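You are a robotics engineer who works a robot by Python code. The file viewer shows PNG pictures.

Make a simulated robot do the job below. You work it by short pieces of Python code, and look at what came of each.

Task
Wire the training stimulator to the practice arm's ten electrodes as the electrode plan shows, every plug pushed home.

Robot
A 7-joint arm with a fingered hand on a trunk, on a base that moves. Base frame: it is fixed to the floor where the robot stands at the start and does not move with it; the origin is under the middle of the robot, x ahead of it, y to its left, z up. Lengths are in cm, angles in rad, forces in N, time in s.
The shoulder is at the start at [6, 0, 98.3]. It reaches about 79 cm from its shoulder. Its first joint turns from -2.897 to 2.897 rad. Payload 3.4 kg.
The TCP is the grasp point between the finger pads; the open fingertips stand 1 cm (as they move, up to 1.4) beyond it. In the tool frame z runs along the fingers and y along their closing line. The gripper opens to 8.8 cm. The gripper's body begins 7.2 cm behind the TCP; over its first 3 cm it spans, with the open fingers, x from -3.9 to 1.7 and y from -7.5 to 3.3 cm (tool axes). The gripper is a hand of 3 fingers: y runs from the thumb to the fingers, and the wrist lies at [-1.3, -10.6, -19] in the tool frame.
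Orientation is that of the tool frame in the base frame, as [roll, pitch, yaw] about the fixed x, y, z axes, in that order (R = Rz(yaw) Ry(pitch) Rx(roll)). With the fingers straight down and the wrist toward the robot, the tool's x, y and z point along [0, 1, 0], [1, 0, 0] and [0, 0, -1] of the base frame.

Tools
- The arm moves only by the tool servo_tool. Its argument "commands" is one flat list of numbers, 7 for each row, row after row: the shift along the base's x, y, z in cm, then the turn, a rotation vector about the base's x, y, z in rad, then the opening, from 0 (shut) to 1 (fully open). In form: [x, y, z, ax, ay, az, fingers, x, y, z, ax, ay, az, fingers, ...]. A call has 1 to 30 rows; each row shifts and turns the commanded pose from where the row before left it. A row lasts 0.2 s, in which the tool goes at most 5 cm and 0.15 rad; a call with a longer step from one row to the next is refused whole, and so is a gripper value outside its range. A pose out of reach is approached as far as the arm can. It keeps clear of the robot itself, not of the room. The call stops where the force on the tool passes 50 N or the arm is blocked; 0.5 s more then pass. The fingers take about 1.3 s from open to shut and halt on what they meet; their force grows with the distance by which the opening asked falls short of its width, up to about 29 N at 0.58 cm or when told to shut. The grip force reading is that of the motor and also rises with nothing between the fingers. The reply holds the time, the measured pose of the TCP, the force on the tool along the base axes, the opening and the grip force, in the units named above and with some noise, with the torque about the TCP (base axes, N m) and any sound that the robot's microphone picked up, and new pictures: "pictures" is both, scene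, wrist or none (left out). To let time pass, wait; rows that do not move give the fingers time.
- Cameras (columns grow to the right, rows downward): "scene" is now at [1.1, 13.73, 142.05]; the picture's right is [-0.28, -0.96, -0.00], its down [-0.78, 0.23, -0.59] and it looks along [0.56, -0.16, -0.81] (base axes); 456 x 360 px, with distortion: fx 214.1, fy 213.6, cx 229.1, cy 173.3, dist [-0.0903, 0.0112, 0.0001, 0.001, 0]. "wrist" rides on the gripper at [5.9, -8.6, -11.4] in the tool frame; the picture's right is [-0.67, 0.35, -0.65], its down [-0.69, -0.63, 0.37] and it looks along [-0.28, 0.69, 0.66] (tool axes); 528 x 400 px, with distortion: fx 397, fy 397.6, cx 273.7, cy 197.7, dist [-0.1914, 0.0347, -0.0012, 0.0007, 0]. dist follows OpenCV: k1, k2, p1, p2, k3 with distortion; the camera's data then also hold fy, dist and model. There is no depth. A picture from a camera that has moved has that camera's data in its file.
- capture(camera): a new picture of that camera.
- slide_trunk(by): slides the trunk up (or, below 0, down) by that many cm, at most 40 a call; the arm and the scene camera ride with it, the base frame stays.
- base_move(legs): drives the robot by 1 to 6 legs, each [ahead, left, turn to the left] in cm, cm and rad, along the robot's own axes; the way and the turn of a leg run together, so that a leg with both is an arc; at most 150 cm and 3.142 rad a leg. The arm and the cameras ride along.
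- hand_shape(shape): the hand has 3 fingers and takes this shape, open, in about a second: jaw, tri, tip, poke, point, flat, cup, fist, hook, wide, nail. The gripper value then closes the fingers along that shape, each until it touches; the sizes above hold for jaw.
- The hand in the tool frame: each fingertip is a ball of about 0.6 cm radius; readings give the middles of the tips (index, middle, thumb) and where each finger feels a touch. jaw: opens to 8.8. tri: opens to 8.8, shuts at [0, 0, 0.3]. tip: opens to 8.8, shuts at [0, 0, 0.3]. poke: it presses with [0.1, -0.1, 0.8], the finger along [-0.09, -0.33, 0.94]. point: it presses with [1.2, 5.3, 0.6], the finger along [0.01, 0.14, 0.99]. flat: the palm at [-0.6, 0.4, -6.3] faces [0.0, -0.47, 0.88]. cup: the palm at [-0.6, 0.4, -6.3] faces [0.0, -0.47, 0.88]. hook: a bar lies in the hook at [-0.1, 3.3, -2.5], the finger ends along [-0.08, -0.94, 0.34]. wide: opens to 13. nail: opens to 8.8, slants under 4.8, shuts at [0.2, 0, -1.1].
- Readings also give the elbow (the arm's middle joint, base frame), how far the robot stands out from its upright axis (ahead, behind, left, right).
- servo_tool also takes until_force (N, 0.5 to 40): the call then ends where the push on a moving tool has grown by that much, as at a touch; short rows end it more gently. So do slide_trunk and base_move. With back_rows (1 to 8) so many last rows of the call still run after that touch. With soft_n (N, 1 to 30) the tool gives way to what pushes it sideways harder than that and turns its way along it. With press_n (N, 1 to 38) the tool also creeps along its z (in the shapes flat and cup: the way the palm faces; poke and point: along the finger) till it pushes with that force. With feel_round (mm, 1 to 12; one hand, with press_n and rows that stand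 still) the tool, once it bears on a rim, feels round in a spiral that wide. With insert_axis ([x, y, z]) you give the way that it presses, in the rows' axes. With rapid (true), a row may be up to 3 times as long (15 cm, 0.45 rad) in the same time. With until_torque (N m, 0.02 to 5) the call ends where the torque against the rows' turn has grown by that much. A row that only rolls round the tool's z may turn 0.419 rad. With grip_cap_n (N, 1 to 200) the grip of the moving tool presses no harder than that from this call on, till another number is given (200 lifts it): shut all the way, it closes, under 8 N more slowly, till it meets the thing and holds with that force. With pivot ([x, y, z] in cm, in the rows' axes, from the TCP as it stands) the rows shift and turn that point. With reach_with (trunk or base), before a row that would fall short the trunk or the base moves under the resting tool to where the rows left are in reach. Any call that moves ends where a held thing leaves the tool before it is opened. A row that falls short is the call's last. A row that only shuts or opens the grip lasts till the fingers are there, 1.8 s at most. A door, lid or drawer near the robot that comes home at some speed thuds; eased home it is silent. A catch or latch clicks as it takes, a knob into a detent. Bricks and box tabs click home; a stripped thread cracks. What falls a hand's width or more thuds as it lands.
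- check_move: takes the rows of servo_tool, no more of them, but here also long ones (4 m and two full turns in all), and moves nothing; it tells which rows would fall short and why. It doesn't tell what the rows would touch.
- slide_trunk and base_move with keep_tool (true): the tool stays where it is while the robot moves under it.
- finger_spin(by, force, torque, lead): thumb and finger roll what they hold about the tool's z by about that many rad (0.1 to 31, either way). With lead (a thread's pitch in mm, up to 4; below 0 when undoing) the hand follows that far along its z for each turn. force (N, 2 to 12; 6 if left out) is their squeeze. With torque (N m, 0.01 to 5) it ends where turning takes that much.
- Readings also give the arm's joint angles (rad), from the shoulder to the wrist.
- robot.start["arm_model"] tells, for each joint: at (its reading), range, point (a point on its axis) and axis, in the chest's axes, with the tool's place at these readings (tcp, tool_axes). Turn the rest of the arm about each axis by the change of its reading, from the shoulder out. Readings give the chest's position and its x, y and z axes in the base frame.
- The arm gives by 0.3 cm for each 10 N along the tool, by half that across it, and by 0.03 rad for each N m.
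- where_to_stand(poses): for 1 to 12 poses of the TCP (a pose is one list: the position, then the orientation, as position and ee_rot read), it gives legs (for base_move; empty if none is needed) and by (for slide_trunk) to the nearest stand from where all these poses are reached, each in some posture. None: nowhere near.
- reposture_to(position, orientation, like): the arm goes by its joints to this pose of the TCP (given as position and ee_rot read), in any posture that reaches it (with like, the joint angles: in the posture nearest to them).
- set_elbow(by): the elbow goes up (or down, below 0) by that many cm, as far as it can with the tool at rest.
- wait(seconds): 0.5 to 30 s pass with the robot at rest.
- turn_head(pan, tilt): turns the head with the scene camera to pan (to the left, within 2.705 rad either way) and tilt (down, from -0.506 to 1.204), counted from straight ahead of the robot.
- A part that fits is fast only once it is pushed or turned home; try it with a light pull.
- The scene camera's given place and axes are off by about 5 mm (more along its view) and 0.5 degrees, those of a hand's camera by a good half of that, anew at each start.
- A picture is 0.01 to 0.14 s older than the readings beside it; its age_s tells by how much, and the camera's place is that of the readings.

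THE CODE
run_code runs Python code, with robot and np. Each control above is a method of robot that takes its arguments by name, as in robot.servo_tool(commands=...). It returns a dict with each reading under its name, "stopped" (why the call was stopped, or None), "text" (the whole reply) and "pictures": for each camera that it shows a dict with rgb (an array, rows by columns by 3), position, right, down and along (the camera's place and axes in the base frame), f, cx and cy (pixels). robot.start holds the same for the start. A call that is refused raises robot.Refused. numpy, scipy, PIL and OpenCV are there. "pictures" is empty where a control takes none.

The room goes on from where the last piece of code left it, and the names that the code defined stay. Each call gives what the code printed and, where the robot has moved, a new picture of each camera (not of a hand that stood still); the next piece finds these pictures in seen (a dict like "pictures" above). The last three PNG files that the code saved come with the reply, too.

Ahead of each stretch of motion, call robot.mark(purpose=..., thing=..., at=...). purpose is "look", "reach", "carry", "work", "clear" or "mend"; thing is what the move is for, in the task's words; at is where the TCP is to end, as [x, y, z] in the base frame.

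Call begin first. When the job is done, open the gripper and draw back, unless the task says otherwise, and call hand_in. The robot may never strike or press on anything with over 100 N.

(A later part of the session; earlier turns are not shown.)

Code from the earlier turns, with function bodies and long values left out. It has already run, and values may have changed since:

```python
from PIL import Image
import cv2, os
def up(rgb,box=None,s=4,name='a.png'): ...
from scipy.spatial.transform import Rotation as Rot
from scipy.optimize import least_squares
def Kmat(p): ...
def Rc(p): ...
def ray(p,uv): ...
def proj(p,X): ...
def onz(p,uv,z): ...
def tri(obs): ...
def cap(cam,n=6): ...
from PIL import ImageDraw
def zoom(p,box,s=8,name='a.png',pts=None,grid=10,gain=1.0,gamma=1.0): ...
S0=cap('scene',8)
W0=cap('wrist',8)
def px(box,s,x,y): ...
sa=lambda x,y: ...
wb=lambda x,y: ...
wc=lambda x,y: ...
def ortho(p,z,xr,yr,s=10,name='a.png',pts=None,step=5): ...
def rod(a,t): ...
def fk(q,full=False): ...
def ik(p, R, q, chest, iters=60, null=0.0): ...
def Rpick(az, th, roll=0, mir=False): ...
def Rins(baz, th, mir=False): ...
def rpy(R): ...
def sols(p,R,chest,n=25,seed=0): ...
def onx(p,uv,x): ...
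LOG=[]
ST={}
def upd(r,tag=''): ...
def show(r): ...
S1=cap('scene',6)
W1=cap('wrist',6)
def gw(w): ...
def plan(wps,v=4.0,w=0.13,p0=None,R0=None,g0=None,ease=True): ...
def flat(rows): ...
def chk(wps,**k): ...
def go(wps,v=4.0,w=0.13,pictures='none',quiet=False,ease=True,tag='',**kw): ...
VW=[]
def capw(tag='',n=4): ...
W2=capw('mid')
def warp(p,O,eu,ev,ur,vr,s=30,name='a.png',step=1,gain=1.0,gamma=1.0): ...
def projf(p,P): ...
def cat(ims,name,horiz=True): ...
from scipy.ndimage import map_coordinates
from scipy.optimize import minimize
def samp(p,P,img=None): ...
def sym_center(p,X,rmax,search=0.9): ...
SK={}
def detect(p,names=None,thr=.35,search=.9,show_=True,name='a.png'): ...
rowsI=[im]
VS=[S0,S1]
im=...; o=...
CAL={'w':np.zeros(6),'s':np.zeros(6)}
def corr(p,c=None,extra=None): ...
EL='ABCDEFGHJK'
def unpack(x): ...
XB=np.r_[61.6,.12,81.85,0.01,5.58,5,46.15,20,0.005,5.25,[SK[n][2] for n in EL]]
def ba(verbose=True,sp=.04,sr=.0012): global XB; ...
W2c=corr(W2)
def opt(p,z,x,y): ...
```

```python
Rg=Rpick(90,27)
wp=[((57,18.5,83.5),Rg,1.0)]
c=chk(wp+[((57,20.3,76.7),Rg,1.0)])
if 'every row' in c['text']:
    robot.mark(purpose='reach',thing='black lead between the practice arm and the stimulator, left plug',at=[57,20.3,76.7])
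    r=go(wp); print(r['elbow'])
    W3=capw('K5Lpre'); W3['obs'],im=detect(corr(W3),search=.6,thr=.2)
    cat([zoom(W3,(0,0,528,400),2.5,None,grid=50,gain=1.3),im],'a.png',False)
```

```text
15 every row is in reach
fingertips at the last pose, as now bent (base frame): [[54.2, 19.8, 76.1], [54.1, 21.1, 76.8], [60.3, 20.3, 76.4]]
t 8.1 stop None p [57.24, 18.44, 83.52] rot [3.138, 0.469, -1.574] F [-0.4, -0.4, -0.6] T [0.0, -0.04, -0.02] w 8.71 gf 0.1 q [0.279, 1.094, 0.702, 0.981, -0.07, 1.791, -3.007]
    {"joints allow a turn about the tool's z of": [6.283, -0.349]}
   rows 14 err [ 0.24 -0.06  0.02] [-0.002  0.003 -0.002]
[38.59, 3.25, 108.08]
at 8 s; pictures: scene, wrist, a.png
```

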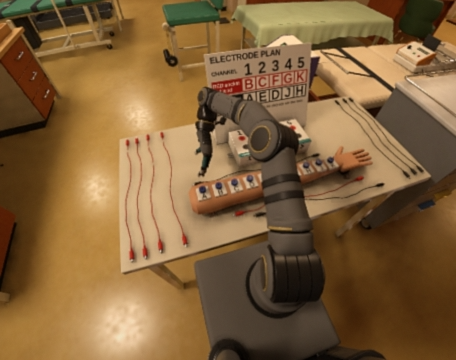

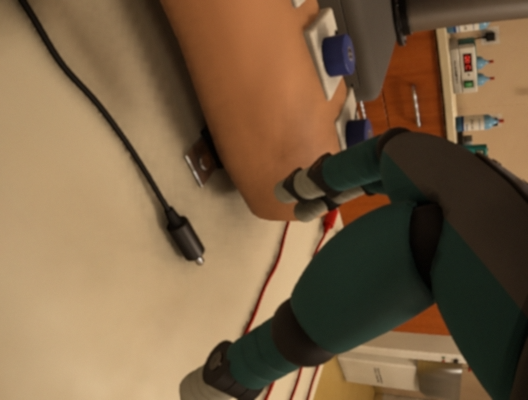

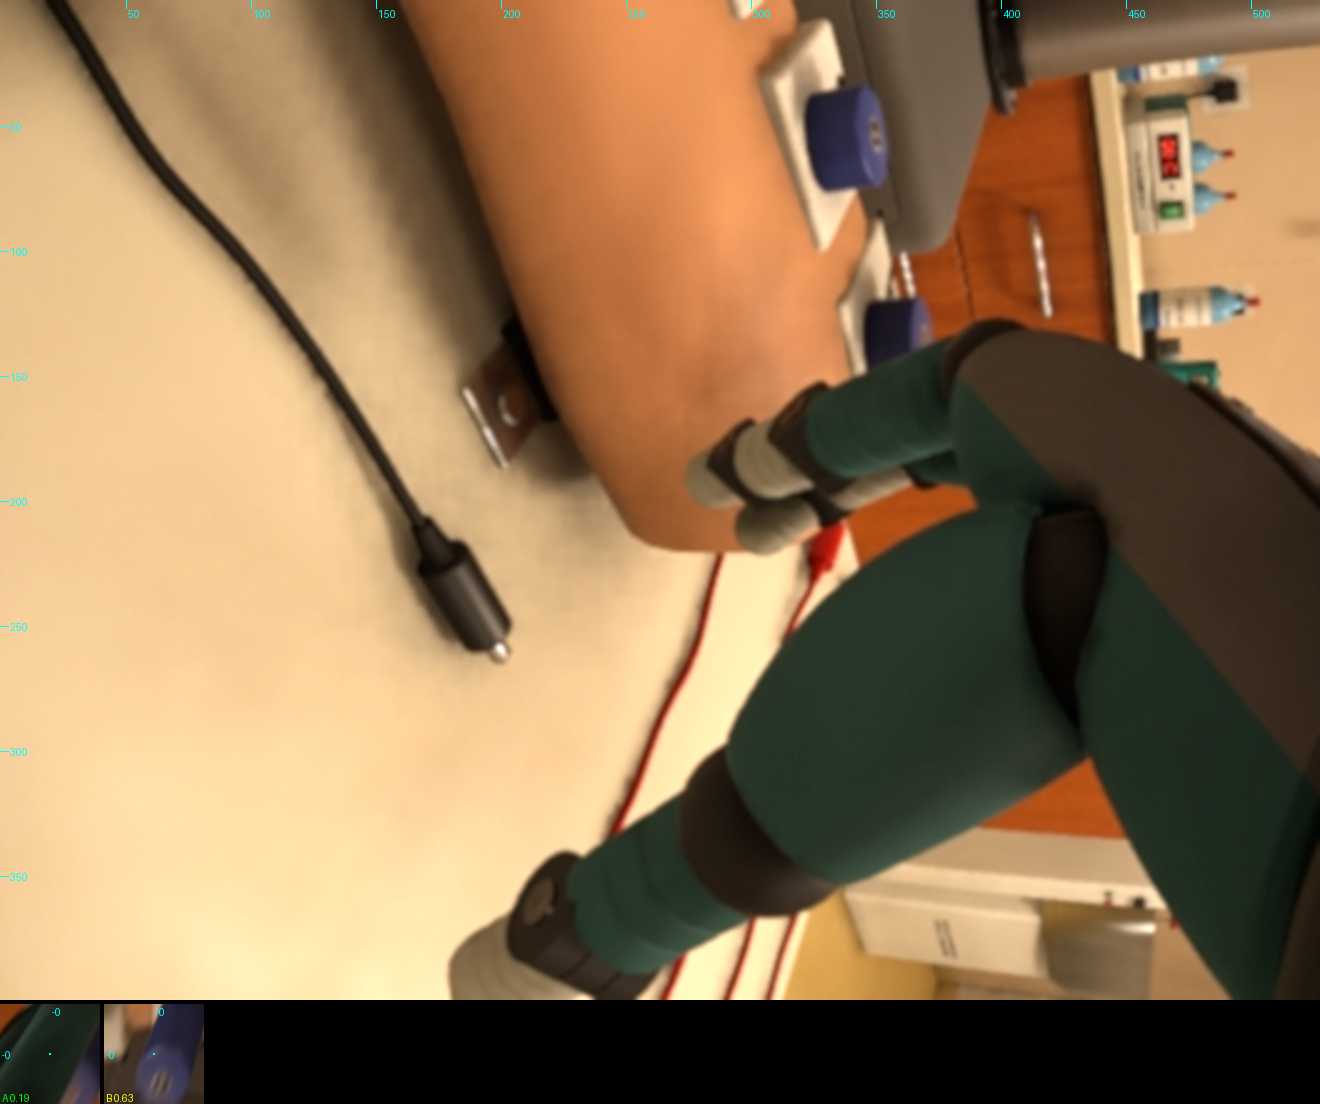

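```python
from scipy.spatial import ConvexHull
W3['obs']={'B':px((0,0),2.5,877,133)}
ba()
DIM=dict(r=.6,L=2.3,r1=.42,r2=.25,Lr=1.0,rp=.2,Lp=.8)
def basis(a):
    a=a/np.linalg.norm(a); u=np.cross(a,[0,0,1.]) if abs(a[2])<.9 else np.cross(a,[1.,0,0]); u/=np.linalg.norm(u); return a,u,np.cross(a,u)
AN=np.linspace(0,2*np.pi,40,endpoint=False)
def hull2(p,c,a,s0,r0,s1,r1):
    a,u,v=basis(a); ring=np.outer(np.cos(AN),u)+np.outer(np.sin(AN),v)
    uv=projf(p,np.r_[c+a*s0+ring*r0,c+a*s1+ring*r1]); return uv[ConvexHull(uv).vertices]
def resamp(poly,n):
    P=np.r_[poly,poly[:1]]; d=np.r_[0,np.cumsum(np.linalg.norm(np.diff(P,axis=0),axis=1))]; t=(np.arange(n)+.5)/n*d[-1]
    i=np.clip(np.searchsorted(d,t)-1,0,len(poly)-1); e=P[i+1]-P[i]; ln=np.linalg.norm(e,axis=1)[:,None]
    return P[i]+e*((t-d[i])[:,None]/ln),np.c_[e[:,1],-e[:,0]]/ln,d[-1]/n
def sdist(poly,q):
    e=np.roll(poly,-1,0)-poly; n=np.c_[e[:,1],-e[:,0]]/np.linalg.norm(e,axis=1)[:,None]
    return ((q[:,None,:]-poly[None])*n[None]).sum(2).max(1)
def plug_polys(p,c,a,D):
    h=D['L']/2
    return hull2(p,c,a,-h,D['r'],h,D['r']),hull2(p,c,a,-h,D['r1'],-h-D['Lr'],D['r2']),hull2(p,c,a,h,D['rp'],h+D['Lp'],D['rp'])
def feat(p,col):
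    f=p['rgb'].astype(np.float32)
    if col=='k': I=np.sqrt(np.minimum(f.max(2),130)+2)*10
    else: I=-np.clip((f[...,0]-1.6*f[...,1])/(f[...,0]+25),-.1,.6)*150
    return I
def edge_score(p,I,c,a,D,d=1.2,occ=None):
    B,Rl,Pn=plug_polys(p,c,a,D); sc=0
    for poly,others,n in((B,[Rl,Pn],160),(Rl,[B],70)):
        q,nn,ds=resamp(poly,n); w=np.ones(n)
        for o in others:
            if o is Pn and poly is B: w*=np.clip(sdist(o,q)+.5,.3,1)
            else: w*=np.clip(sdist(o,q)+.5,0,1)
        if occ is not None: w*=map_coordinates(occ,[q[:,1],q[:,0]],order=1,mode='nearest')
        g=map_coordinates(I,[q[:,1]+d*nn[:,1],q[:,0]+d*nn[:,0]],order=1,mode='nearest')-map_coordinates(I,[q[:,1]-d*nn[:,1],q[:,0]-d*nn[:,0]],order=1,mode='nearest')
        sc+=(w*np.tanh(g/60)).sum()*ds
    return sc
def draw_plug(p,c,a,D=None,half=40,s=7,gain=1.5,gamma=.8,extra=None,ctr=None):
    D=D or DIM; uv=projf(p,c)[0] if ctr is None else ctr; box=[int(uv[0]-half),int(uv[1]-half),int(uv[0]+half),int(uv[1]+half)]
    im=zoom(p,box,s,None,gain=gain,gamma=gamma,grid=20); d=ImageDraw.Draw(im)
    for poly in plug_polys(p,c,a,D):
        q,_,_=resamp(poly,60)
        for x,y in (q-box[:2]+.5)*s: d.rectangle([x-.5,y-.5,x+.5,y+.5],fill=(0,255,0))
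    if extra is not None:
        for x,y in (projf(p,extra)-box[:2]+.5)*s: d.ellipse([x-2,y-2,x+2,y+2],fill=(255,255,0))
    return im
def adir(az,el=0): return np.array([np.cos(az)*np.cos(el),np.sin(az)*np.cos(el),np.sin(el)])
def nm(f,x0,st,it=2):
    x0=np.array(x0,float)
    for i in range(it):
        r=minimize(f,x0,method='Nelder-Mead',options={'initial_simplex':np.r_[[x0],x0+np.diag(st)],'xatol':2e-3,'fatol':1e-3,'maxfev':1500}); x0=r.x
    return x0,r.fun
W2c,W3c=corr(W2),corr(W3)
c0,e=tri([(W2c,opt(W2,75.7,53.88,21.2)),(W3c,px((0,0),2.5,465,597))]); print(c0,e)
I2,I3=feat(W2,'k'),feat(W3,'k')
def f(x):
    D=dict(DIM,r=x[4],L=x[5],r1=x[6],r2=x[7],Lr=1.0); return -(edge_score(W3c,I3,x[:3],adir(x[3]),D)+edge_score(W2c,I2,x[:3],adir(x[3]),D))
x,fv=nm(f,np.r_[c0,np.pi/2,.6,2.3,.42,.25],[.1,.1,.1,.1,.05,.1,.05,.05],3); print(x,fv)
D=dict(DIM,r=x[4],L=x[5],r1=x[6],r2=x[7])
cat([draw_plug(W3c,x[:3],adir(x[3]),D,45,8),draw_plug(W2c,x[:3],adir(x[3]),D,25,14)],'a.png')
ortho(W3c,x[2]-.6,(44,62),(8,30),40,'b.png',step=1)
```

```text
cost 5.258638288002559 162
XB [60.923 -0.054 82.447  0.017  5.499  4.8   45.169 19.482  0.018  5.176 85.761 85.699 85.368 85.388 85.187 84.842 84.963 84.792 84.482 84.041]
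sd [0.212 0.149 0.311 0.004 0.03  0.047 0.104 0.08  0.004 0.015 0.259 0.247 0.254 0.254 0.257 0.259 0.258 0.259 0.262 0.262]
w [-0.024 -0.142 -0.097  0.002  0.003  0.003] [0.199 0.127 0.204 0.004 0.004 0.002]
s [ 0.15   0.18   0.712 -0.001  0.003 -0.006] [0.436 0.432 0.442 0.005 0.005 0.004]
start 10 [-0.032 -0.165] [0.098 0.059]
start 15 [0.143 0.171] [0.141 0.133]
mid 6 [ 0.028 -0.169] [0.056 0.135]
K5Lpre 1 [-0.187  0.109] [0. 0.]
None 10 [ 0.033 -0.038] [0.029 0.054]
None 10 [-0.025  0.042] [0.044 0.044]
[53.32  20.375 76.756] [array([-0.9,  0.8]), array([2.2, 1.4])]
[53.333 20.247 76.657  1.581  0.605  2.333  0.332  0.262] -100.61676455493213
at 8 s; pictures: a.png, b.png
```

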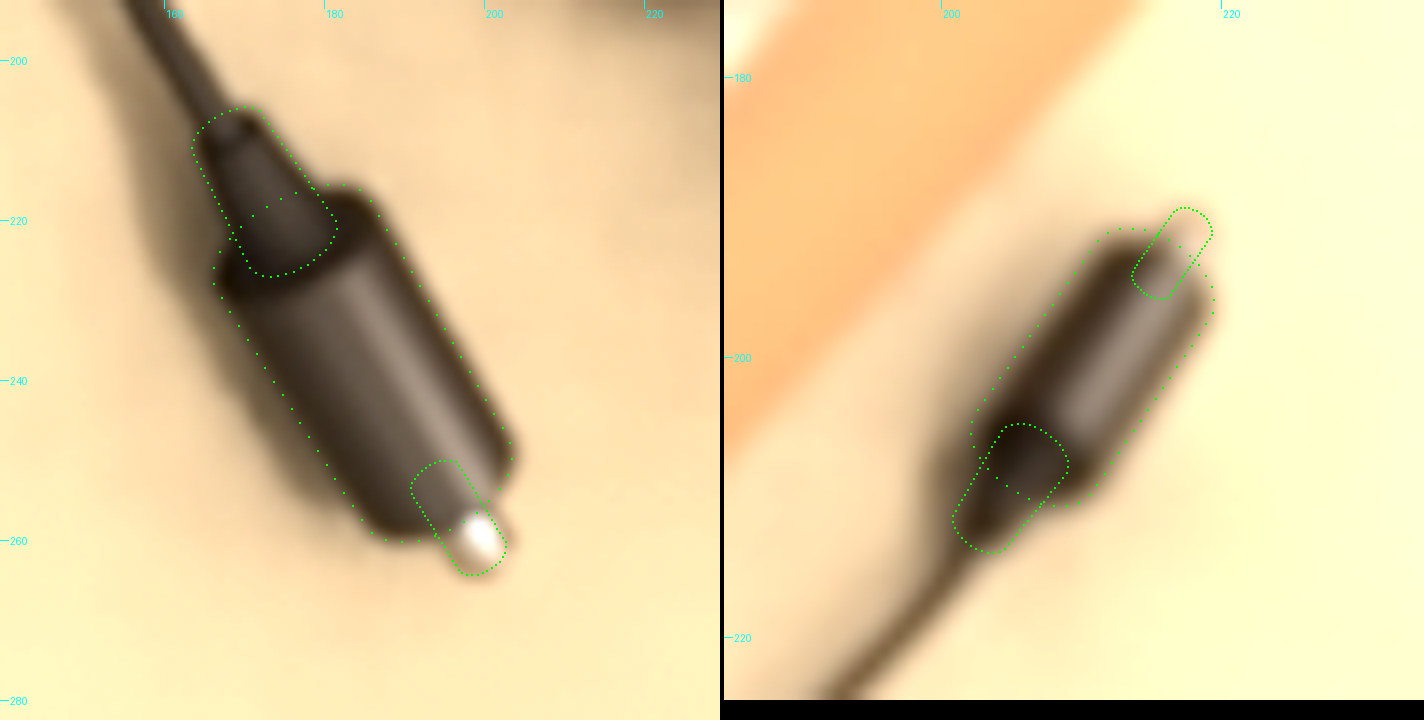

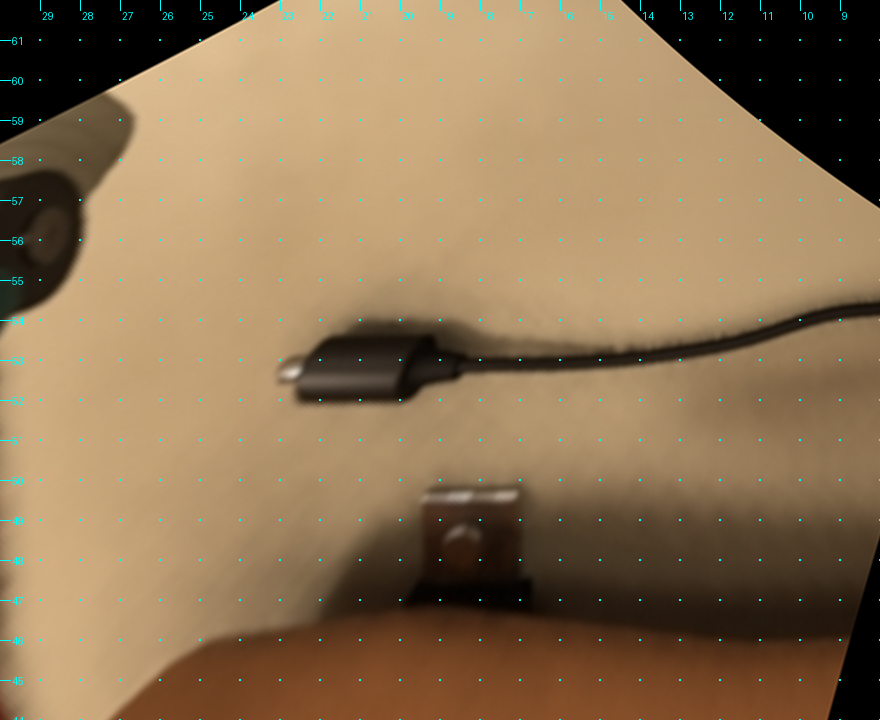

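```python
DIM.update(r=.6,L=2.35,r1=.35,r2=.27)
MT=np.mean([W_['R'].T@(W_['position']-W_['tcp']) for W_ in VW],0); print(MT)
robot.mark(purpose='reach',thing='black lead between the practice arm and the stimulator, left plug',at=[56.85,19.66,77.1])
r=go([((57.4,19.6,79.0),Rg,1.0),((56.9,19.66,77.9),Rg,1.0)],v=2.0,until_force=4)
W4=capw('K5Lnear'); W4c=corr(W4)
tips=ST['p']+np.array(r['fingertips'])@ST['R'].T; print(tips)
PL=np.array([53.333,20.247,76.657])
draw_plug(W4c,PL,adir(1.58),half=90,s=5,extra=tips).save('a.png')
```

```text
[  5.841  -8.542 -11.471]
t 11.1 stop None p [56.92, 19.53, 77.81] rot [3.138, 0.469, -1.574] F [-0.2, 0.3, 0.9] T [-0.01, -0.01, 0.0] w 8.7 gf 0.0 q [0.271, 1.204, 0.721, 0.998, -0.138, 1.682, -3.012]
    {"joints allow a turn about the tool's z of": [6.283, -0.349]}
   rows 4 err [ 0.02 -0.13 -0.09] [-0.002  0.003 -0.002]
[[52.158 19.173 77.349]
 [51.922 20.521 77.965]
 [61.9   19.608 77.714]]
at 11 s; pictures: scene, wrist, a.png
```

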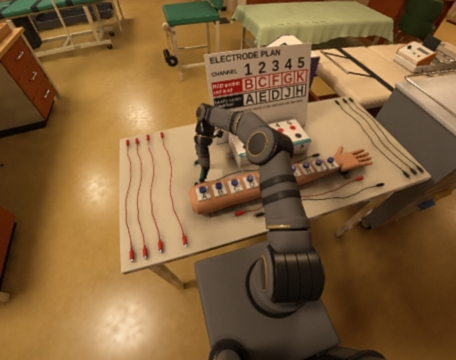

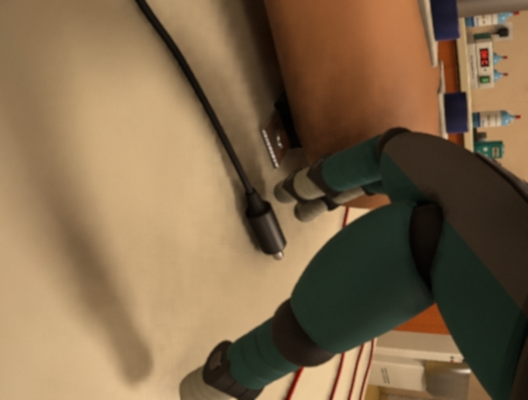

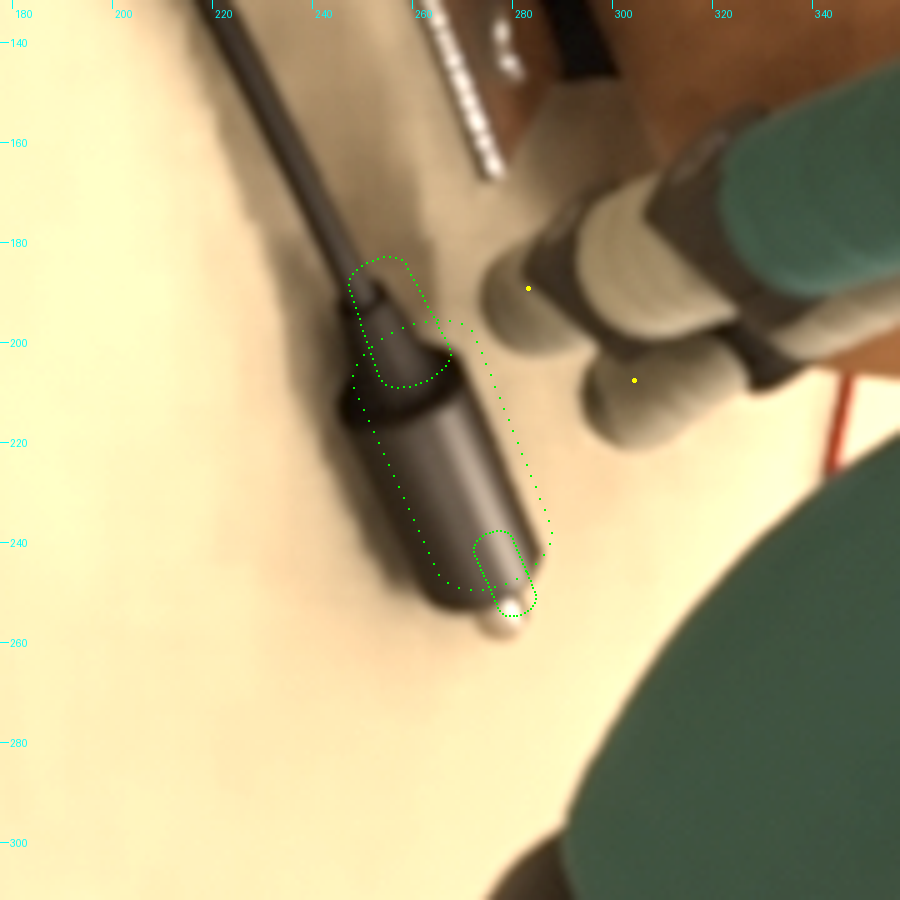

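```python
def fit_lying(p,c,az,col,z=None,half=.5):
    I=feat(p,col); z=c[2] if z is None else z
    f=lambda x:-edge_score(p,I,np.r_[x[:2],z],adir(x[2]),DIM)
    g=np.arange(-half,half+.01,.15); b=min((f([c[0]+a,c[1]+b_,az]),a,b_) for a in g for b_ in g)
    x,fv=nm(f,[c[0]+b[1],c[1]+b[2],az],[.08,.08,.1]); return np.r_[x[:2],z],x[2],fv
FP={'K5L':PL.copy()}
for W_ in (W2,W3,W4):
    q=corr(W_); c,az,fv=fit_lying(q,PL,1.58,'k'); print(c,az,fv); W_.setdefault('obs',{})['K5L']=projf(q,c)[0]
# tips as seen in the picture
def tipfit(p,uv0,rad):
    return uv0
Ms=np.array([W_['R'].T@(W_['position']-W_['tcp']) for W_ in VW]); print(Ms)
MT=np.array([5.87,-8.57,-11.43]); MR=Rot.from_matrix(np.array([W_['R'].T@Rc(W_) for W_ in VW])).mean().as_matrix()
def toolpose(p):
    p=p.get('raw',p); R=Rc(p)@MR.T; return p['position']-R@MT,R
def ba(verbose=True,sp=.04,sr=.0012,last=8):
    global XB
    views=[v for v in VW+VS if v.get('obs')]; fn=list(FP); nf=3*len(fn)
    def res(x):
        S=unpack(x[:20]); S.update({n:x[32+3*i:35+3*i] for i,n in enumerate(fn)}); cw,cs=x[20:26],x[26:32]; out=[cw[:3]/.3,cw[3:]/.005,cs[:3]/.6,cs[3:]/.009,(x[10:20]-XB[10:20])/2]
        if fn: out.append((x[34:32+nf:3]-x[34:32+nf:3].mean())/.03)
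        for k,v in enumerate(views):
            e=x[32+nf+6*k:38+nf+6*k]; w=v['rgb'].shape[1]==528; q=corr(v,cw if w else cs,e); ns=list(v['obs'])
            out+= [e[:3]/sp,e[3:]/sr,((projf(q,np.array([S[n] for n in ns]))-np.array([v['obs'][n] for n in ns]))/(.35 if w else .2)).ravel()]
        return np.concatenate(out)
    x0=np.r_[XB,CAL['w'],CAL['s'],np.ravel([FP[n] for n in fn]),np.zeros(6*len(views))]
    r=least_squares(res,x0,loss='soft_l1',x_scale='jac'); x=r.x
    XB=x[:20].copy(); CAL['w']=x[20:26].copy(); CAL['s']=x[26:32].copy(); SK.update(unpack(XB)); FP.update({n:x[32+3*i:35+3*i].copy() for i,n in enumerate(fn)})
    sd=np.sqrt(np.diag(np.linalg.pinv(r.jac.T@r.jac)))
    if verbose:
        print('cost',r.cost,len(r.fun)); print('XB',XB); print('sd',sd[:12]); print('w',CAL['w'],sd[20:26]); print('s',CAL['s']); print(FP,sd[32:35])
        for k,v in enumerate([v for v in VW if v.get('obs')][-last:]):
            q=corr(v); ns=list(v['obs']); e=projf(q,np.array([{**SK,**FP}[n] for n in ns]))-np.array([v['obs'][n] for n in ns]); print(v.get('tag'),len(ns),e.mean(0),e.std(0))
ba()
W4c=corr(W4); tp,tR=toolpose(W4); print(tp); tips=tp+W4['tips']@tR.T; print(tips)
def draw_tips(p,box,s=6,r=.6,gain=1.5,gamma=.8):
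    tp,tR=toolpose(p); im=zoom(p,box,s,None,gain=gain,gamma=gamma,grid=20); d=ImageDraw.Draw(im)
    for t in tp+p['tips']@tR.T:
        a,u,v=basis(t-p['position'])
        for x,y in (projf(p,t+r*(np.outer(np.cos(AN),u)+np.outer(np.sin(AN),v)))-box[:2]+.5)*s: d.rectangle([x-.5,y-.5,x+.5,y+.5],fill=(255,0,255))
    return im
cat([draw_tips(W4c,(230,160,340,270),6),draw_tips(corr(W2),(190,190,330,380),4)],'a.png')
```

```text
[53.333 20.123 76.657] 1.5428880570655212 -31.258278642718057
[53.329 20.263 76.657] 1.5880592604136399 -70.51719124339502
[53.677 20.22  76.657] 1.5789699333996108 -68.34785946227288
[[  5.833  -8.658 -11.475]
 [  5.893  -8.558 -11.505]
 [  5.739  -8.62  -11.341]
 [  5.898  -8.332 -11.561]
 [  5.724  -8.592 -11.462]]
cost 9.6403092102426 175
XB [60.97  -0.009 82.553  0.018  5.512  4.815 45.144 19.555  0.019  5.189 85.877 85.781 85.468 85.482 85.277 84.933 85.056 84.883 84.573 84.13 ]
sd [0.213 0.161 0.317 0.004 0.03  0.046 0.112 0.093 0.004 0.015 0.266 0.262]
w [ 0.071 -0.131 -0.216  0.003  0.003  0.002] [0.206 0.121 0.214 0.004 0.004 0.002]
s [ 0.128  0.17   0.504 -0.     0.003 -0.007]
{'K5L': array([53.365, 20.387, 76.633])} [0.126 0.126 0.249]
start 10 [0.005 0.047] [0.109 0.053]
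start 15 [0.091 0.135] [0.136 0.133]
mid 7 [ 0.091 -0.476] [0.082 0.144]
K5Lpre 2 [-0.918  2.15 ] [0.195 0.04 ]
K5Lnear 1 [ 0.839 -1.681] [0. 0.]
[56.965 19.649 77.884]
[[52.202 19.3   77.421]
 [51.969 20.649 78.035]
 [61.945 19.718 77.79 ]]
at 11 s; pictures: a.png
```

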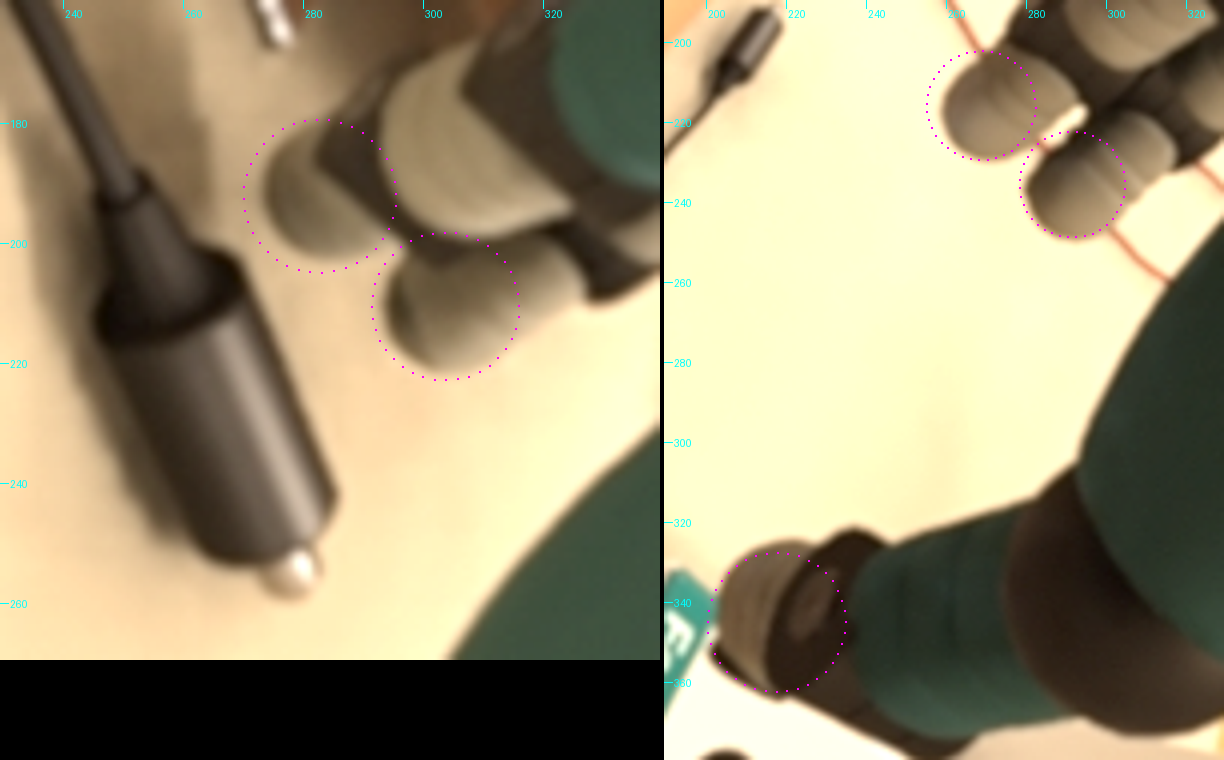

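```python
cat([ortho(corr(W_),76.2,(47,57),(14,25),55,None,step=1) for W_ in (W3,W4)],'a.png')
for i in range(4):
    p=robot.capture(camera='wrist')['pictures']['wrist']; print(p['position'],p['along'],p['age_s'])
for W_ in VW: print(W_['tag'],toolpose(W_)[0],W_['tcp'])
for tag,r_ in LOG:
    c=np.array(r_['chest position']); A=np.array(r_['chest axes']).T; print(c+A@fk(np.array(r_['joint angles']))[0],r_['position'])
```

```text
[65.52  9.23 85.42] [-0.694  0.554 -0.46 ] 0.046
[65.52  9.23 85.42] [-0.694  0.554 -0.46 ] 0.046
[65.52  9.23 85.42] [-0.694  0.554 -0.46 ] 0.046
[65.52  9.23 85.42] [-0.694  0.554 -0.46 ] 0.046
start [ 24.837 -29.358 104.407] [ 24.91 -29.34 104.36]
start [ 33.158 -21.375 104.426] [ 33.11 -21.41 104.33]
mid [ 46.07   -1.949 101.131] [ 45.91  -1.88 101.2 ]
K5Lpre [57.011 18.374 83.64 ] [57.24 18.44 83.52]
K5Lnear [56.965 19.649 77.884] [56.92 19.53 77.81]
[ 24.943 -29.337 104.452] [24.91, -29.34, 104.36]
[ 33.272 -21.402 104.463] [33.11, -21.41, 104.33]
[ 46.177  -1.948 101.103] [45.91, -1.88, 101.2]
[57.178 18.481 83.407] [57.24, 18.44, 83.52]
[56.943 19.656 77.765] [56.92, 19.53, 77.81]
at 11 s; pictures: a.png
```

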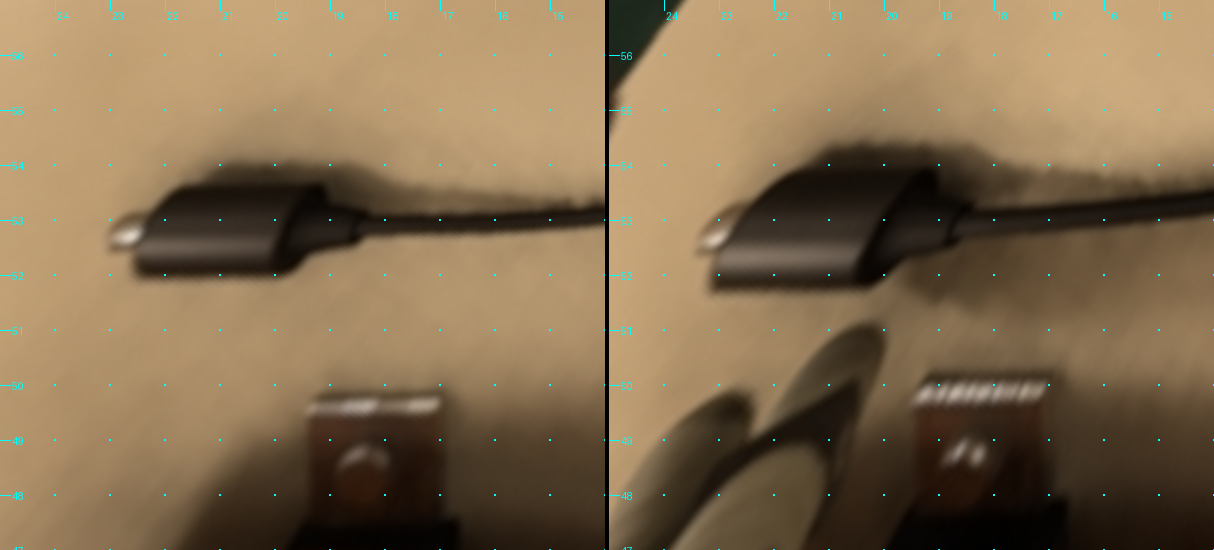

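```python
for i in range(4):
    r=upd(robot.wait(seconds=0.5)); p=robot.capture(camera='wrist')['pictures']['wrist']
    c=np.array(r['chest position']); A=np.array(r['chest axes']).T
    print(r['position'],r['ee_rot'],toolpose(p)[0],rpy(toolpose(p)[1]),c+A@fk(np.array(r['joint angles']))[0],r['wrist_force'],r['joint angles'])
```

```text
[56.95, 19.56, 77.81] [3.138, 0.469, -1.574] [56.993 19.678 77.885] [ 3.138  0.467 -1.576] [56.938 19.707 77.749] [-0.2, -0.3, 0.2] [0.269, 1.206, 0.721, 0.995, -0.138, 1.684, -3.012]
[56.95, 19.56, 77.82] [3.138, 0.469, -1.574] [56.994 19.679 77.885] [ 3.138  0.467 -1.576] [56.938 19.707 77.749] [-0.2, -0.3, -0.4] [0.269, 1.206, 0.721, 0.995, -0.138, 1.684, -3.012]
[56.95, 19.56, 77.82] [3.138, 0.469, -1.574] [56.994 19.679 77.894] [ 3.138  0.467 -1.576] [56.938 19.707 77.749] [0.6, -0.2, 0.4] [0.269, 1.206, 0.721, 0.995, -0.138, 1.684, -3.012]
[56.95, 19.56, 77.82] [3.138, 0.469, -1.574] [56.994 19.669 77.884] [ 3.138  0.467 -1.576] [56.938 19.707 77.749] [0.5, -0.3, 0.5] [0.269, 1.206, 0.721, 0.995, -0.138, 1.684, -3.012]
at 13 s; pictures: scene, wrist
```

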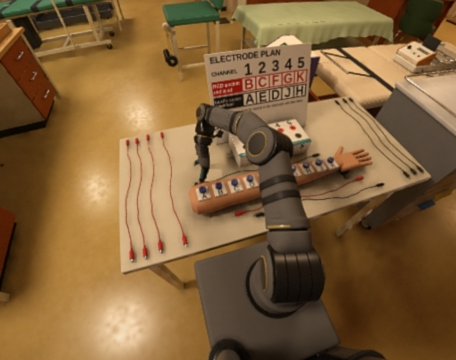

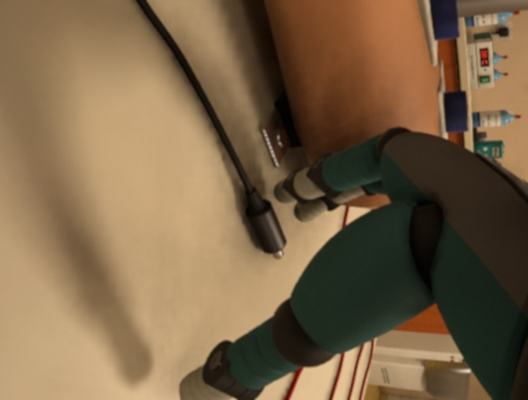

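```python
def fuse(p,r):
    tp,tR=toolpose(p); c=np.array(r['chest position']); A=np.array(r['chest axes']).T; fp,fR=fk(np.array(r['joint angles']))
    pos=.4*tp+.4*np.array(r['position'])+.2*(c+A@fp)
    R=Rot.from_matrix(np.array([tR,Rot.from_euler('xyz',r['ee_rot']).as_matrix()])).mean().as_matrix()
    p['given']={k:p[k] for k in('position','right','down','along')}
    p['position']=pos+R@MT; p['right'],p['down'],p['along']=(R@MR).T; p['tcp']=pos; p['R']=R; return p
for W_,(tag,r_) in zip(VW,LOG[:5]): fuse(W_,r_)
def capw(tag='',n=4,keep=True):
    p=cap('wrist',n); fuse(p,ST['r']); p['tag']=tag; p['tips']=np.array(ST['r']['fingertips']); ST['p']=p['tcp'].copy(); ST['R']=p['R'].copy()
    if keep: VW.append(p)
    return p
ba(sp=.06,sr=.0015)
def rel(d,g=None,n=1,rv=(0,0,0),quiet=False,pictures='none',**kw):
    g=ST['g'] if g is None else g
    rows=np.tile(np.r_[np.array(d,float)/n,np.array(rv,float)/n,g],(n,1))
    r=upd(robot.servo_tool(commands=flat(rows),pictures=pictures,**kw)); ST['g']=g
    if not quiet: show(r)
    return r
r=rel((0,0,-1.4),n=7,until_force=2.5); print(r['text'])
W5=capw('K5Ltouch'); print(W5['tcp'],W5['tcp']+W5['tips']@W5['R'].T)
draw_plug(corr(W5),FP['K5L'],adir(1.58),half=70,s=6,extra=W5['tcp']+W5['tips']@W5['R'].T).save('a.png')
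```

```text
cost 5.083322825727452 175
XB [61.062 -0.017 82.396  0.017  5.525  4.827 45.179 19.619  0.02   5.203 85.78  85.677 85.358 85.365 85.145 84.782 84.898 84.719 84.407 83.95 ]
sd [0.232 0.167 0.329 0.005 0.032 0.048 0.125 0.093 0.004 0.016 0.267 0.263]
w [ 0.038 -0.053 -0.212  0.003  0.004  0.002] [0.206 0.124 0.218 0.004 0.004 0.003]
s [ 0.08   0.192  0.453 -0.001  0.003 -0.006]
{'K5L': array([53.428, 20.445, 76.515])} [0.135 0.122 0.255]
start 10 [-0.073  0.25 ] [0.089 0.032]
start 15 [ 0.081 -0.301] [0.106 0.144]
mid 7 [ 0.071 -0.115] [0.081 0.137]
K5Lpre 2 [-0.159  0.317] [0.146 0.021]
K5Lnear 1 [ 0.273 -0.409] [0. 0.]
t 15.1 stop stopped in row 7: the force on the tool changed by as much as was asked; the commanded pose now lies on the row's line, as far along as the tool got p [56.88, 19.75, 76.86] rot [3.136, 0.469, -1.575] F [0.7, 0.1, 0.9] T [-0.01, 0.04, 0.03] w 8.76 gf 0.0 q [0.281, 1.244, 0.757, 0.984, -0.183, 1.677, -3.0]
    {'touch': [[0.71, 4.98, 0.63], None, None], "joints allow a turn about the tool's z of": [6.283, -0.349], 'stopped in row 7': "the force on the tool changed by as much as was asked; the commanded pose now lies on the row's line, as far along as the tool got"}
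t: 15.1
position: [56.88, 19.75, 76.86]
ee_rot: [3.136, 0.469, -1.575]
wrist_force: [0.7, 0.1, 0.9]
torque: [-0.01, 0.04, 0.03]
grip_width: 8.76
grasp_force: 0.0
shape: jaw
fingertips: [[0.53, 4.85, 0.19], [-0.94, 5.0, 0.32], [-0.04, -4.98, 0.11]]
touch: [[0.71, 4.98, 0.63], -, -]
joint angles: [0.281, 1.244, 0.757, 0.984, -0.183, 1.677, -3.0]
elbow: [39.37, 3.15, 104.5]
joints allow a turn about the tool's z of: [6.283, -0.349]
trunk travel left (down, up): [-45.9, 13.1]
robot x, y, heading: [8.31, 7.7, 0.0]
stands out: [64.6, 27.6, 27.9, 27.9]
chest position: [8.27, 8.02, 98.26]
chest axes: [[1.0, 0.0, -0.0001], [0.0, 1.0, -0.0005], [0.0001, 0.0005, 1.0]]
head pan, tilt: [-0.283, 0.944]
stopped in row 7: the force on the tool changed by as much as was asked; the commanded pose now lies on the row's line, as far along as the tool got
[56.893 19.687 76.816] [[52.041 19.308 76.43 ]
 [51.896 20.678 76.979]
 [61.873 19.765 76.713]]
at 15 s; pictures: scene, wrist, a.png
```

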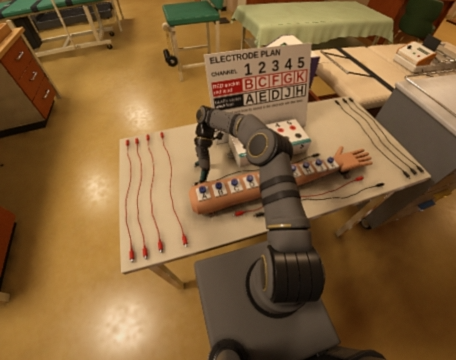

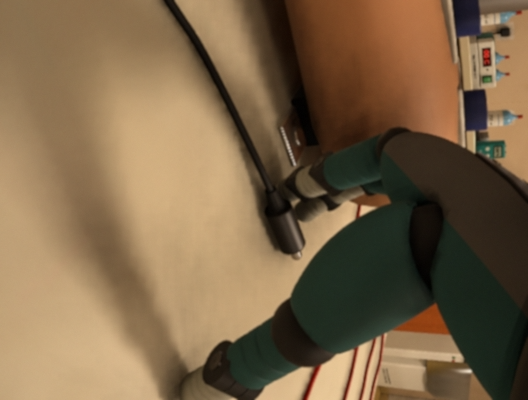

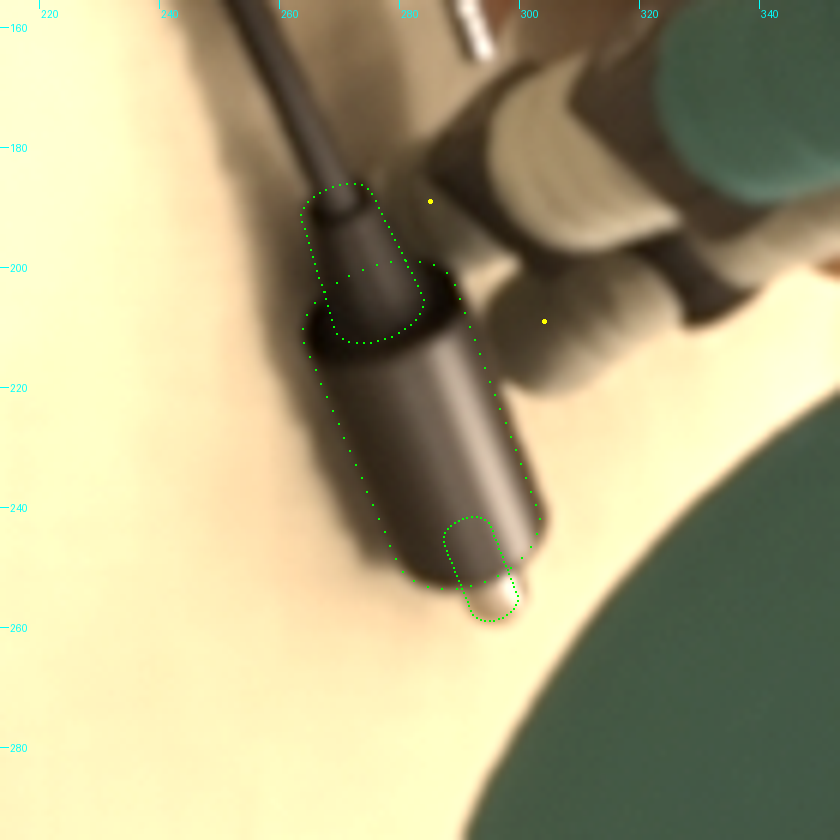

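```python
ZT=75.93; ZP=ZT+.6
rows=[[0,.25,.17,0,0,0,1.0]]+[[-.15,0,0,0,0,0,gw(w)] for w in np.linspace(7.8,2.6,6)]
r=upd(robot.servo_tool(commands=flat(rows),pictures='none')); ST['g']=rows[-1][6]; show(r); print(r['fingertips'])
W6=capw('K5Lhalf'); tips=W6['tcp']+W6['tips']@W6['R'].T; print(W6['tcp'],tips)
c,az,fv=fit_lying(corr(W6),np.array([tips[0][0]+1.1,20.45,ZP]),1.58,'k'); print(c,az,fv)
draw_plug(corr(W6),c,adir(az),half=90,s=5,extra=tips).save('a.png')
```

```text
t 17.1 stop None p [55.98, 19.85, 77.18] rot [3.136, 0.47, -1.577] F [-0.1, 0.9, 4.0] T [0.01, 0.09, 0.01] w 2.63 gf 0.0 q [0.309, 1.204, 0.766, 1.07, -0.173, 1.641, -2.991]
    {'touch': [[0.73, 1.87, 1.09], None, None], "joints allow a turn about the tool's z of": [6.283, -0.524]}
[[0.43, 1.8, 0.31], [-0.91, 2.06, 0.29], [0.09, -1.68, 0.24]]
[55.973 19.867 77.17 ] [[54.169 19.63  76.71 ]
 [53.916 20.816 77.336]
 [57.651 19.891 76.905]]
[55.281 20.57  76.53 ] 1.5772418777881594 -52.82112859128508
at 17 s; pictures: scene, wrist, a.png
```

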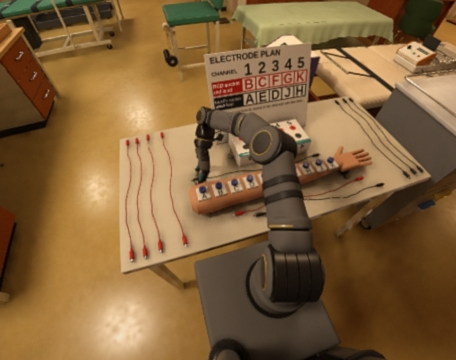

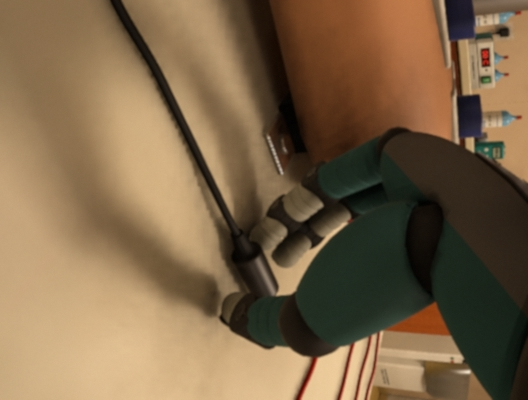

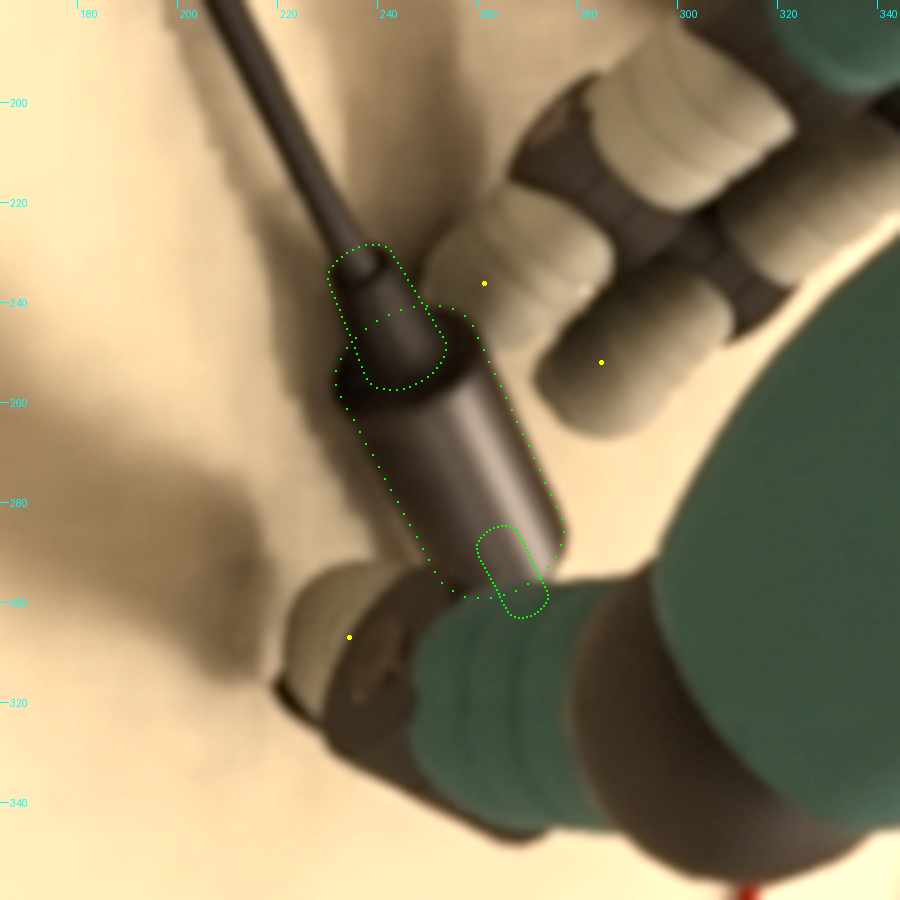

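```python
r=rel((0,0.05,0),g=0,n=2); print(r['fingertips'])
W7=capw('K5Lgrip'); tips=W7['tcp']+W7['tips']@W7['R'].T; print(W7['tcp'],tips)
c,az,fv=fit_lying(corr(W7),np.array([W7['tcp'][0],20.57,ZP]),1.58,'k',half=.3); print(c,az,fv)
cat([draw_plug(corr(W7),c,adir(az),half=70,s=5,extra=tips),zoom(W7,(180,190,330,340),5,None,gain=1.6,gamma=.75)],'a.png')
```

```text
t 19.2 stop None p [55.9, 19.84, 77.25] rot [-3.137, 0.472, -1.572] F [-0.2, 0.1, 9.0] T [0.02, 0.0, -0.02] w 0.45 gf 28.9 q [0.314, 1.196, 0.77, 1.082, -0.173, 1.628, -2.993]
    {'touch': [[0.44, 0.77, 0.26], [-1.03, 0.63, 1.05], [-0.1, -0.35, 0.29]], "joints allow a turn about the tool's z of": [6.283, -0.524]}
[[0.46, 1.07, 0.33], [-1.08, 0.74, 0.45], [-0.21, -0.5, 0.13]]
[55.911 19.882 77.327] [[54.842 19.626 76.82 ]
 [55.175 21.051 77.415]
 [56.412 20.126 77.309]]
[55.688 20.631 76.53 ] 1.4310790764645553 -49.821925038950106
at 19 s; pictures: scene, wrist, a.png
```

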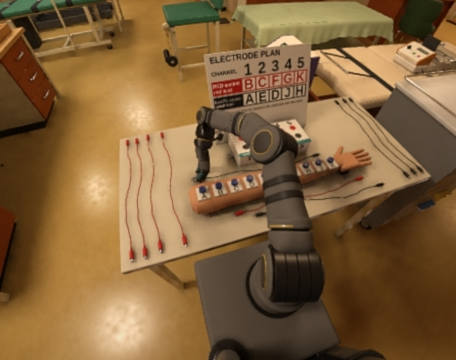

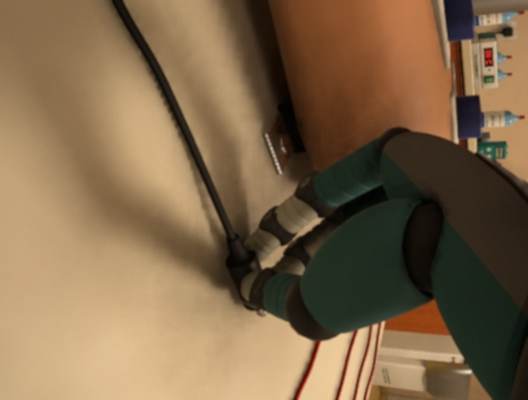

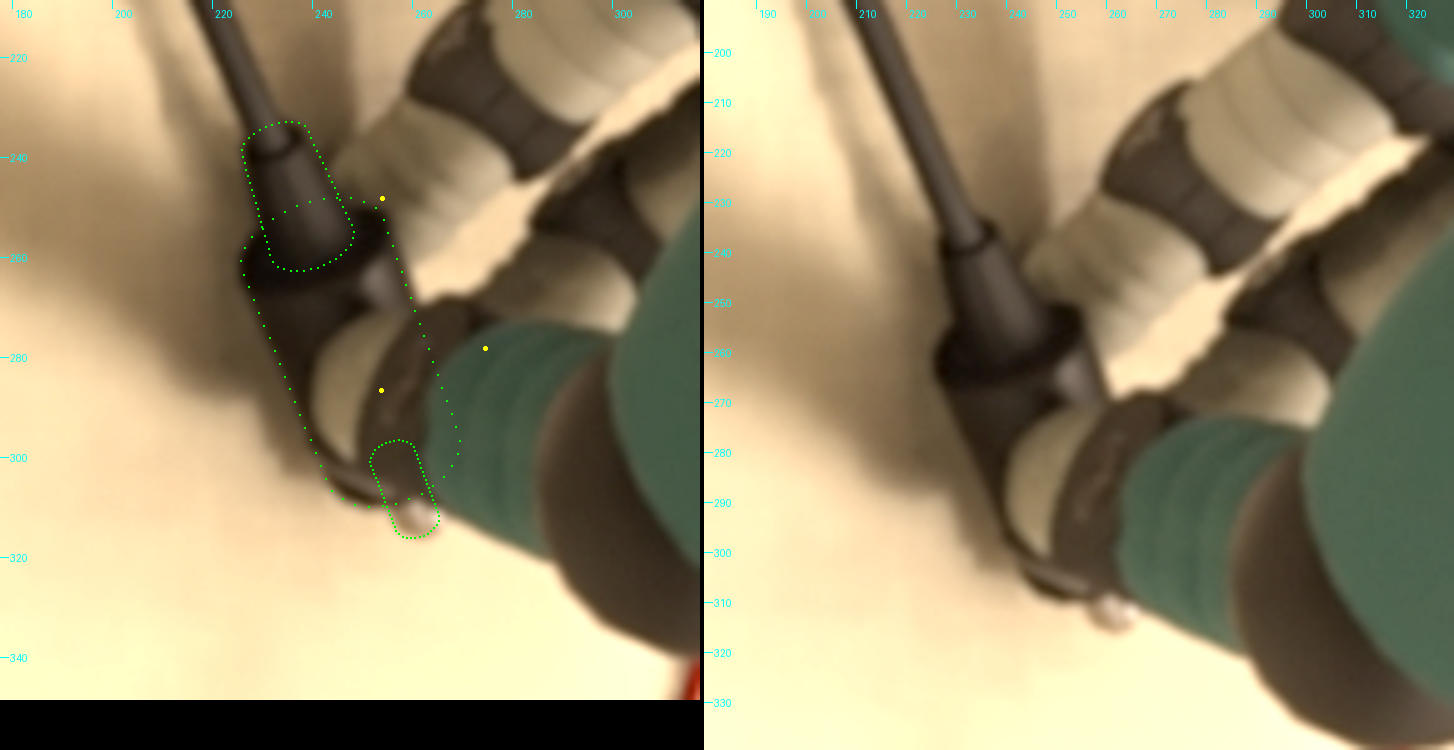

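```python
robot.mark(purpose='mend',thing='black lead, left plug: grip anew with a fingertip pinch',at=[55.7,20.0,76.9])
rows=[[0,0,0.1,0,0,0,gw(2.6)],[0.1,0,0.2,0,0,0,gw(2.6)],[0.6,-.2,1.0,0,0,0,gw(3)]]
r=upd(robot.servo_tool(commands=flat(rows),pictures='none')); show(r)
r=upd(robot.hand_shape(shape='tip')); ST['g']=1.0; show(r); print(r['fingertips'])
r=rel((-.6,0,0),g=gw(2.6),n=2); print(r['fingertips'])
W8=capw('tip'); tips=W8['tcp']+W8['tips']@W8['R'].T; print(W8['tcp'],tips)
c,az,fv=fit_lying(corr(W8),np.array([55.7,20.6,ZP]),1.5,'k',half=.6); print(c,az,fv)
cat([draw_plug(corr(W8),c,adir(az),half=70,s=5,extra=tips),draw_tips(corr(W8),(170,130,400,360),3.5)],'a.png')
```

```text
t 20.4 stop None p [56.71, 19.58, 78.26] rot [-3.137, 0.466, -1.57] F [0.0, 0.6, 0.1] T [0.01, 0.0, 0.05] w 2.8 gf 0.0 q [0.302, 1.196, 0.771, 1.033, -0.173, 1.672, -2.99]
    {"joints allow a turn about the tool's z of": [6.283, -0.349]}
t 21.3 stop None p [56.72, 19.56, 78.25] rot [-3.137, 0.466, -1.57] F [0.3, -0.3, 0.2] T [0.0, 0.01, 0.01] w 7.57 gf 0.1 q [0.302, 1.196, 0.771, 1.033, -0.173, 1.67, -2.99]
[[0.04, 5.07, 0.21], [-0.83, -0.34, -3.61], [0.04, -4.99, 0.1]]
t 22.4 stop None p [56.11, 19.69, 78.34] rot [-3.137, 0.466, -1.57] F [0.2, -1.1, 0.2] T [0.0, -0.03, 0.03] w 3.47 gf 0.0 q [0.319, 1.173, 0.777, 1.084, -0.168, 1.648, -2.986]
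    {"joints allow a turn about the tool's z of": [6.283, -0.524]}
[[0.05, 2.21, 0.41], [-0.72, -0.31, -3.85], [0.0, -2.43, 0.3]]
[56.072 19.744 78.409] [[53.864 19.889 78.013]
 [56.366 18.652 82.172]
 [58.503 19.873 78.15 ]]
[55.904 20.598 76.53 ] 1.569505257156678 -74.29842369234922
at 23 s; pictures: scene, wrist, a.png
```

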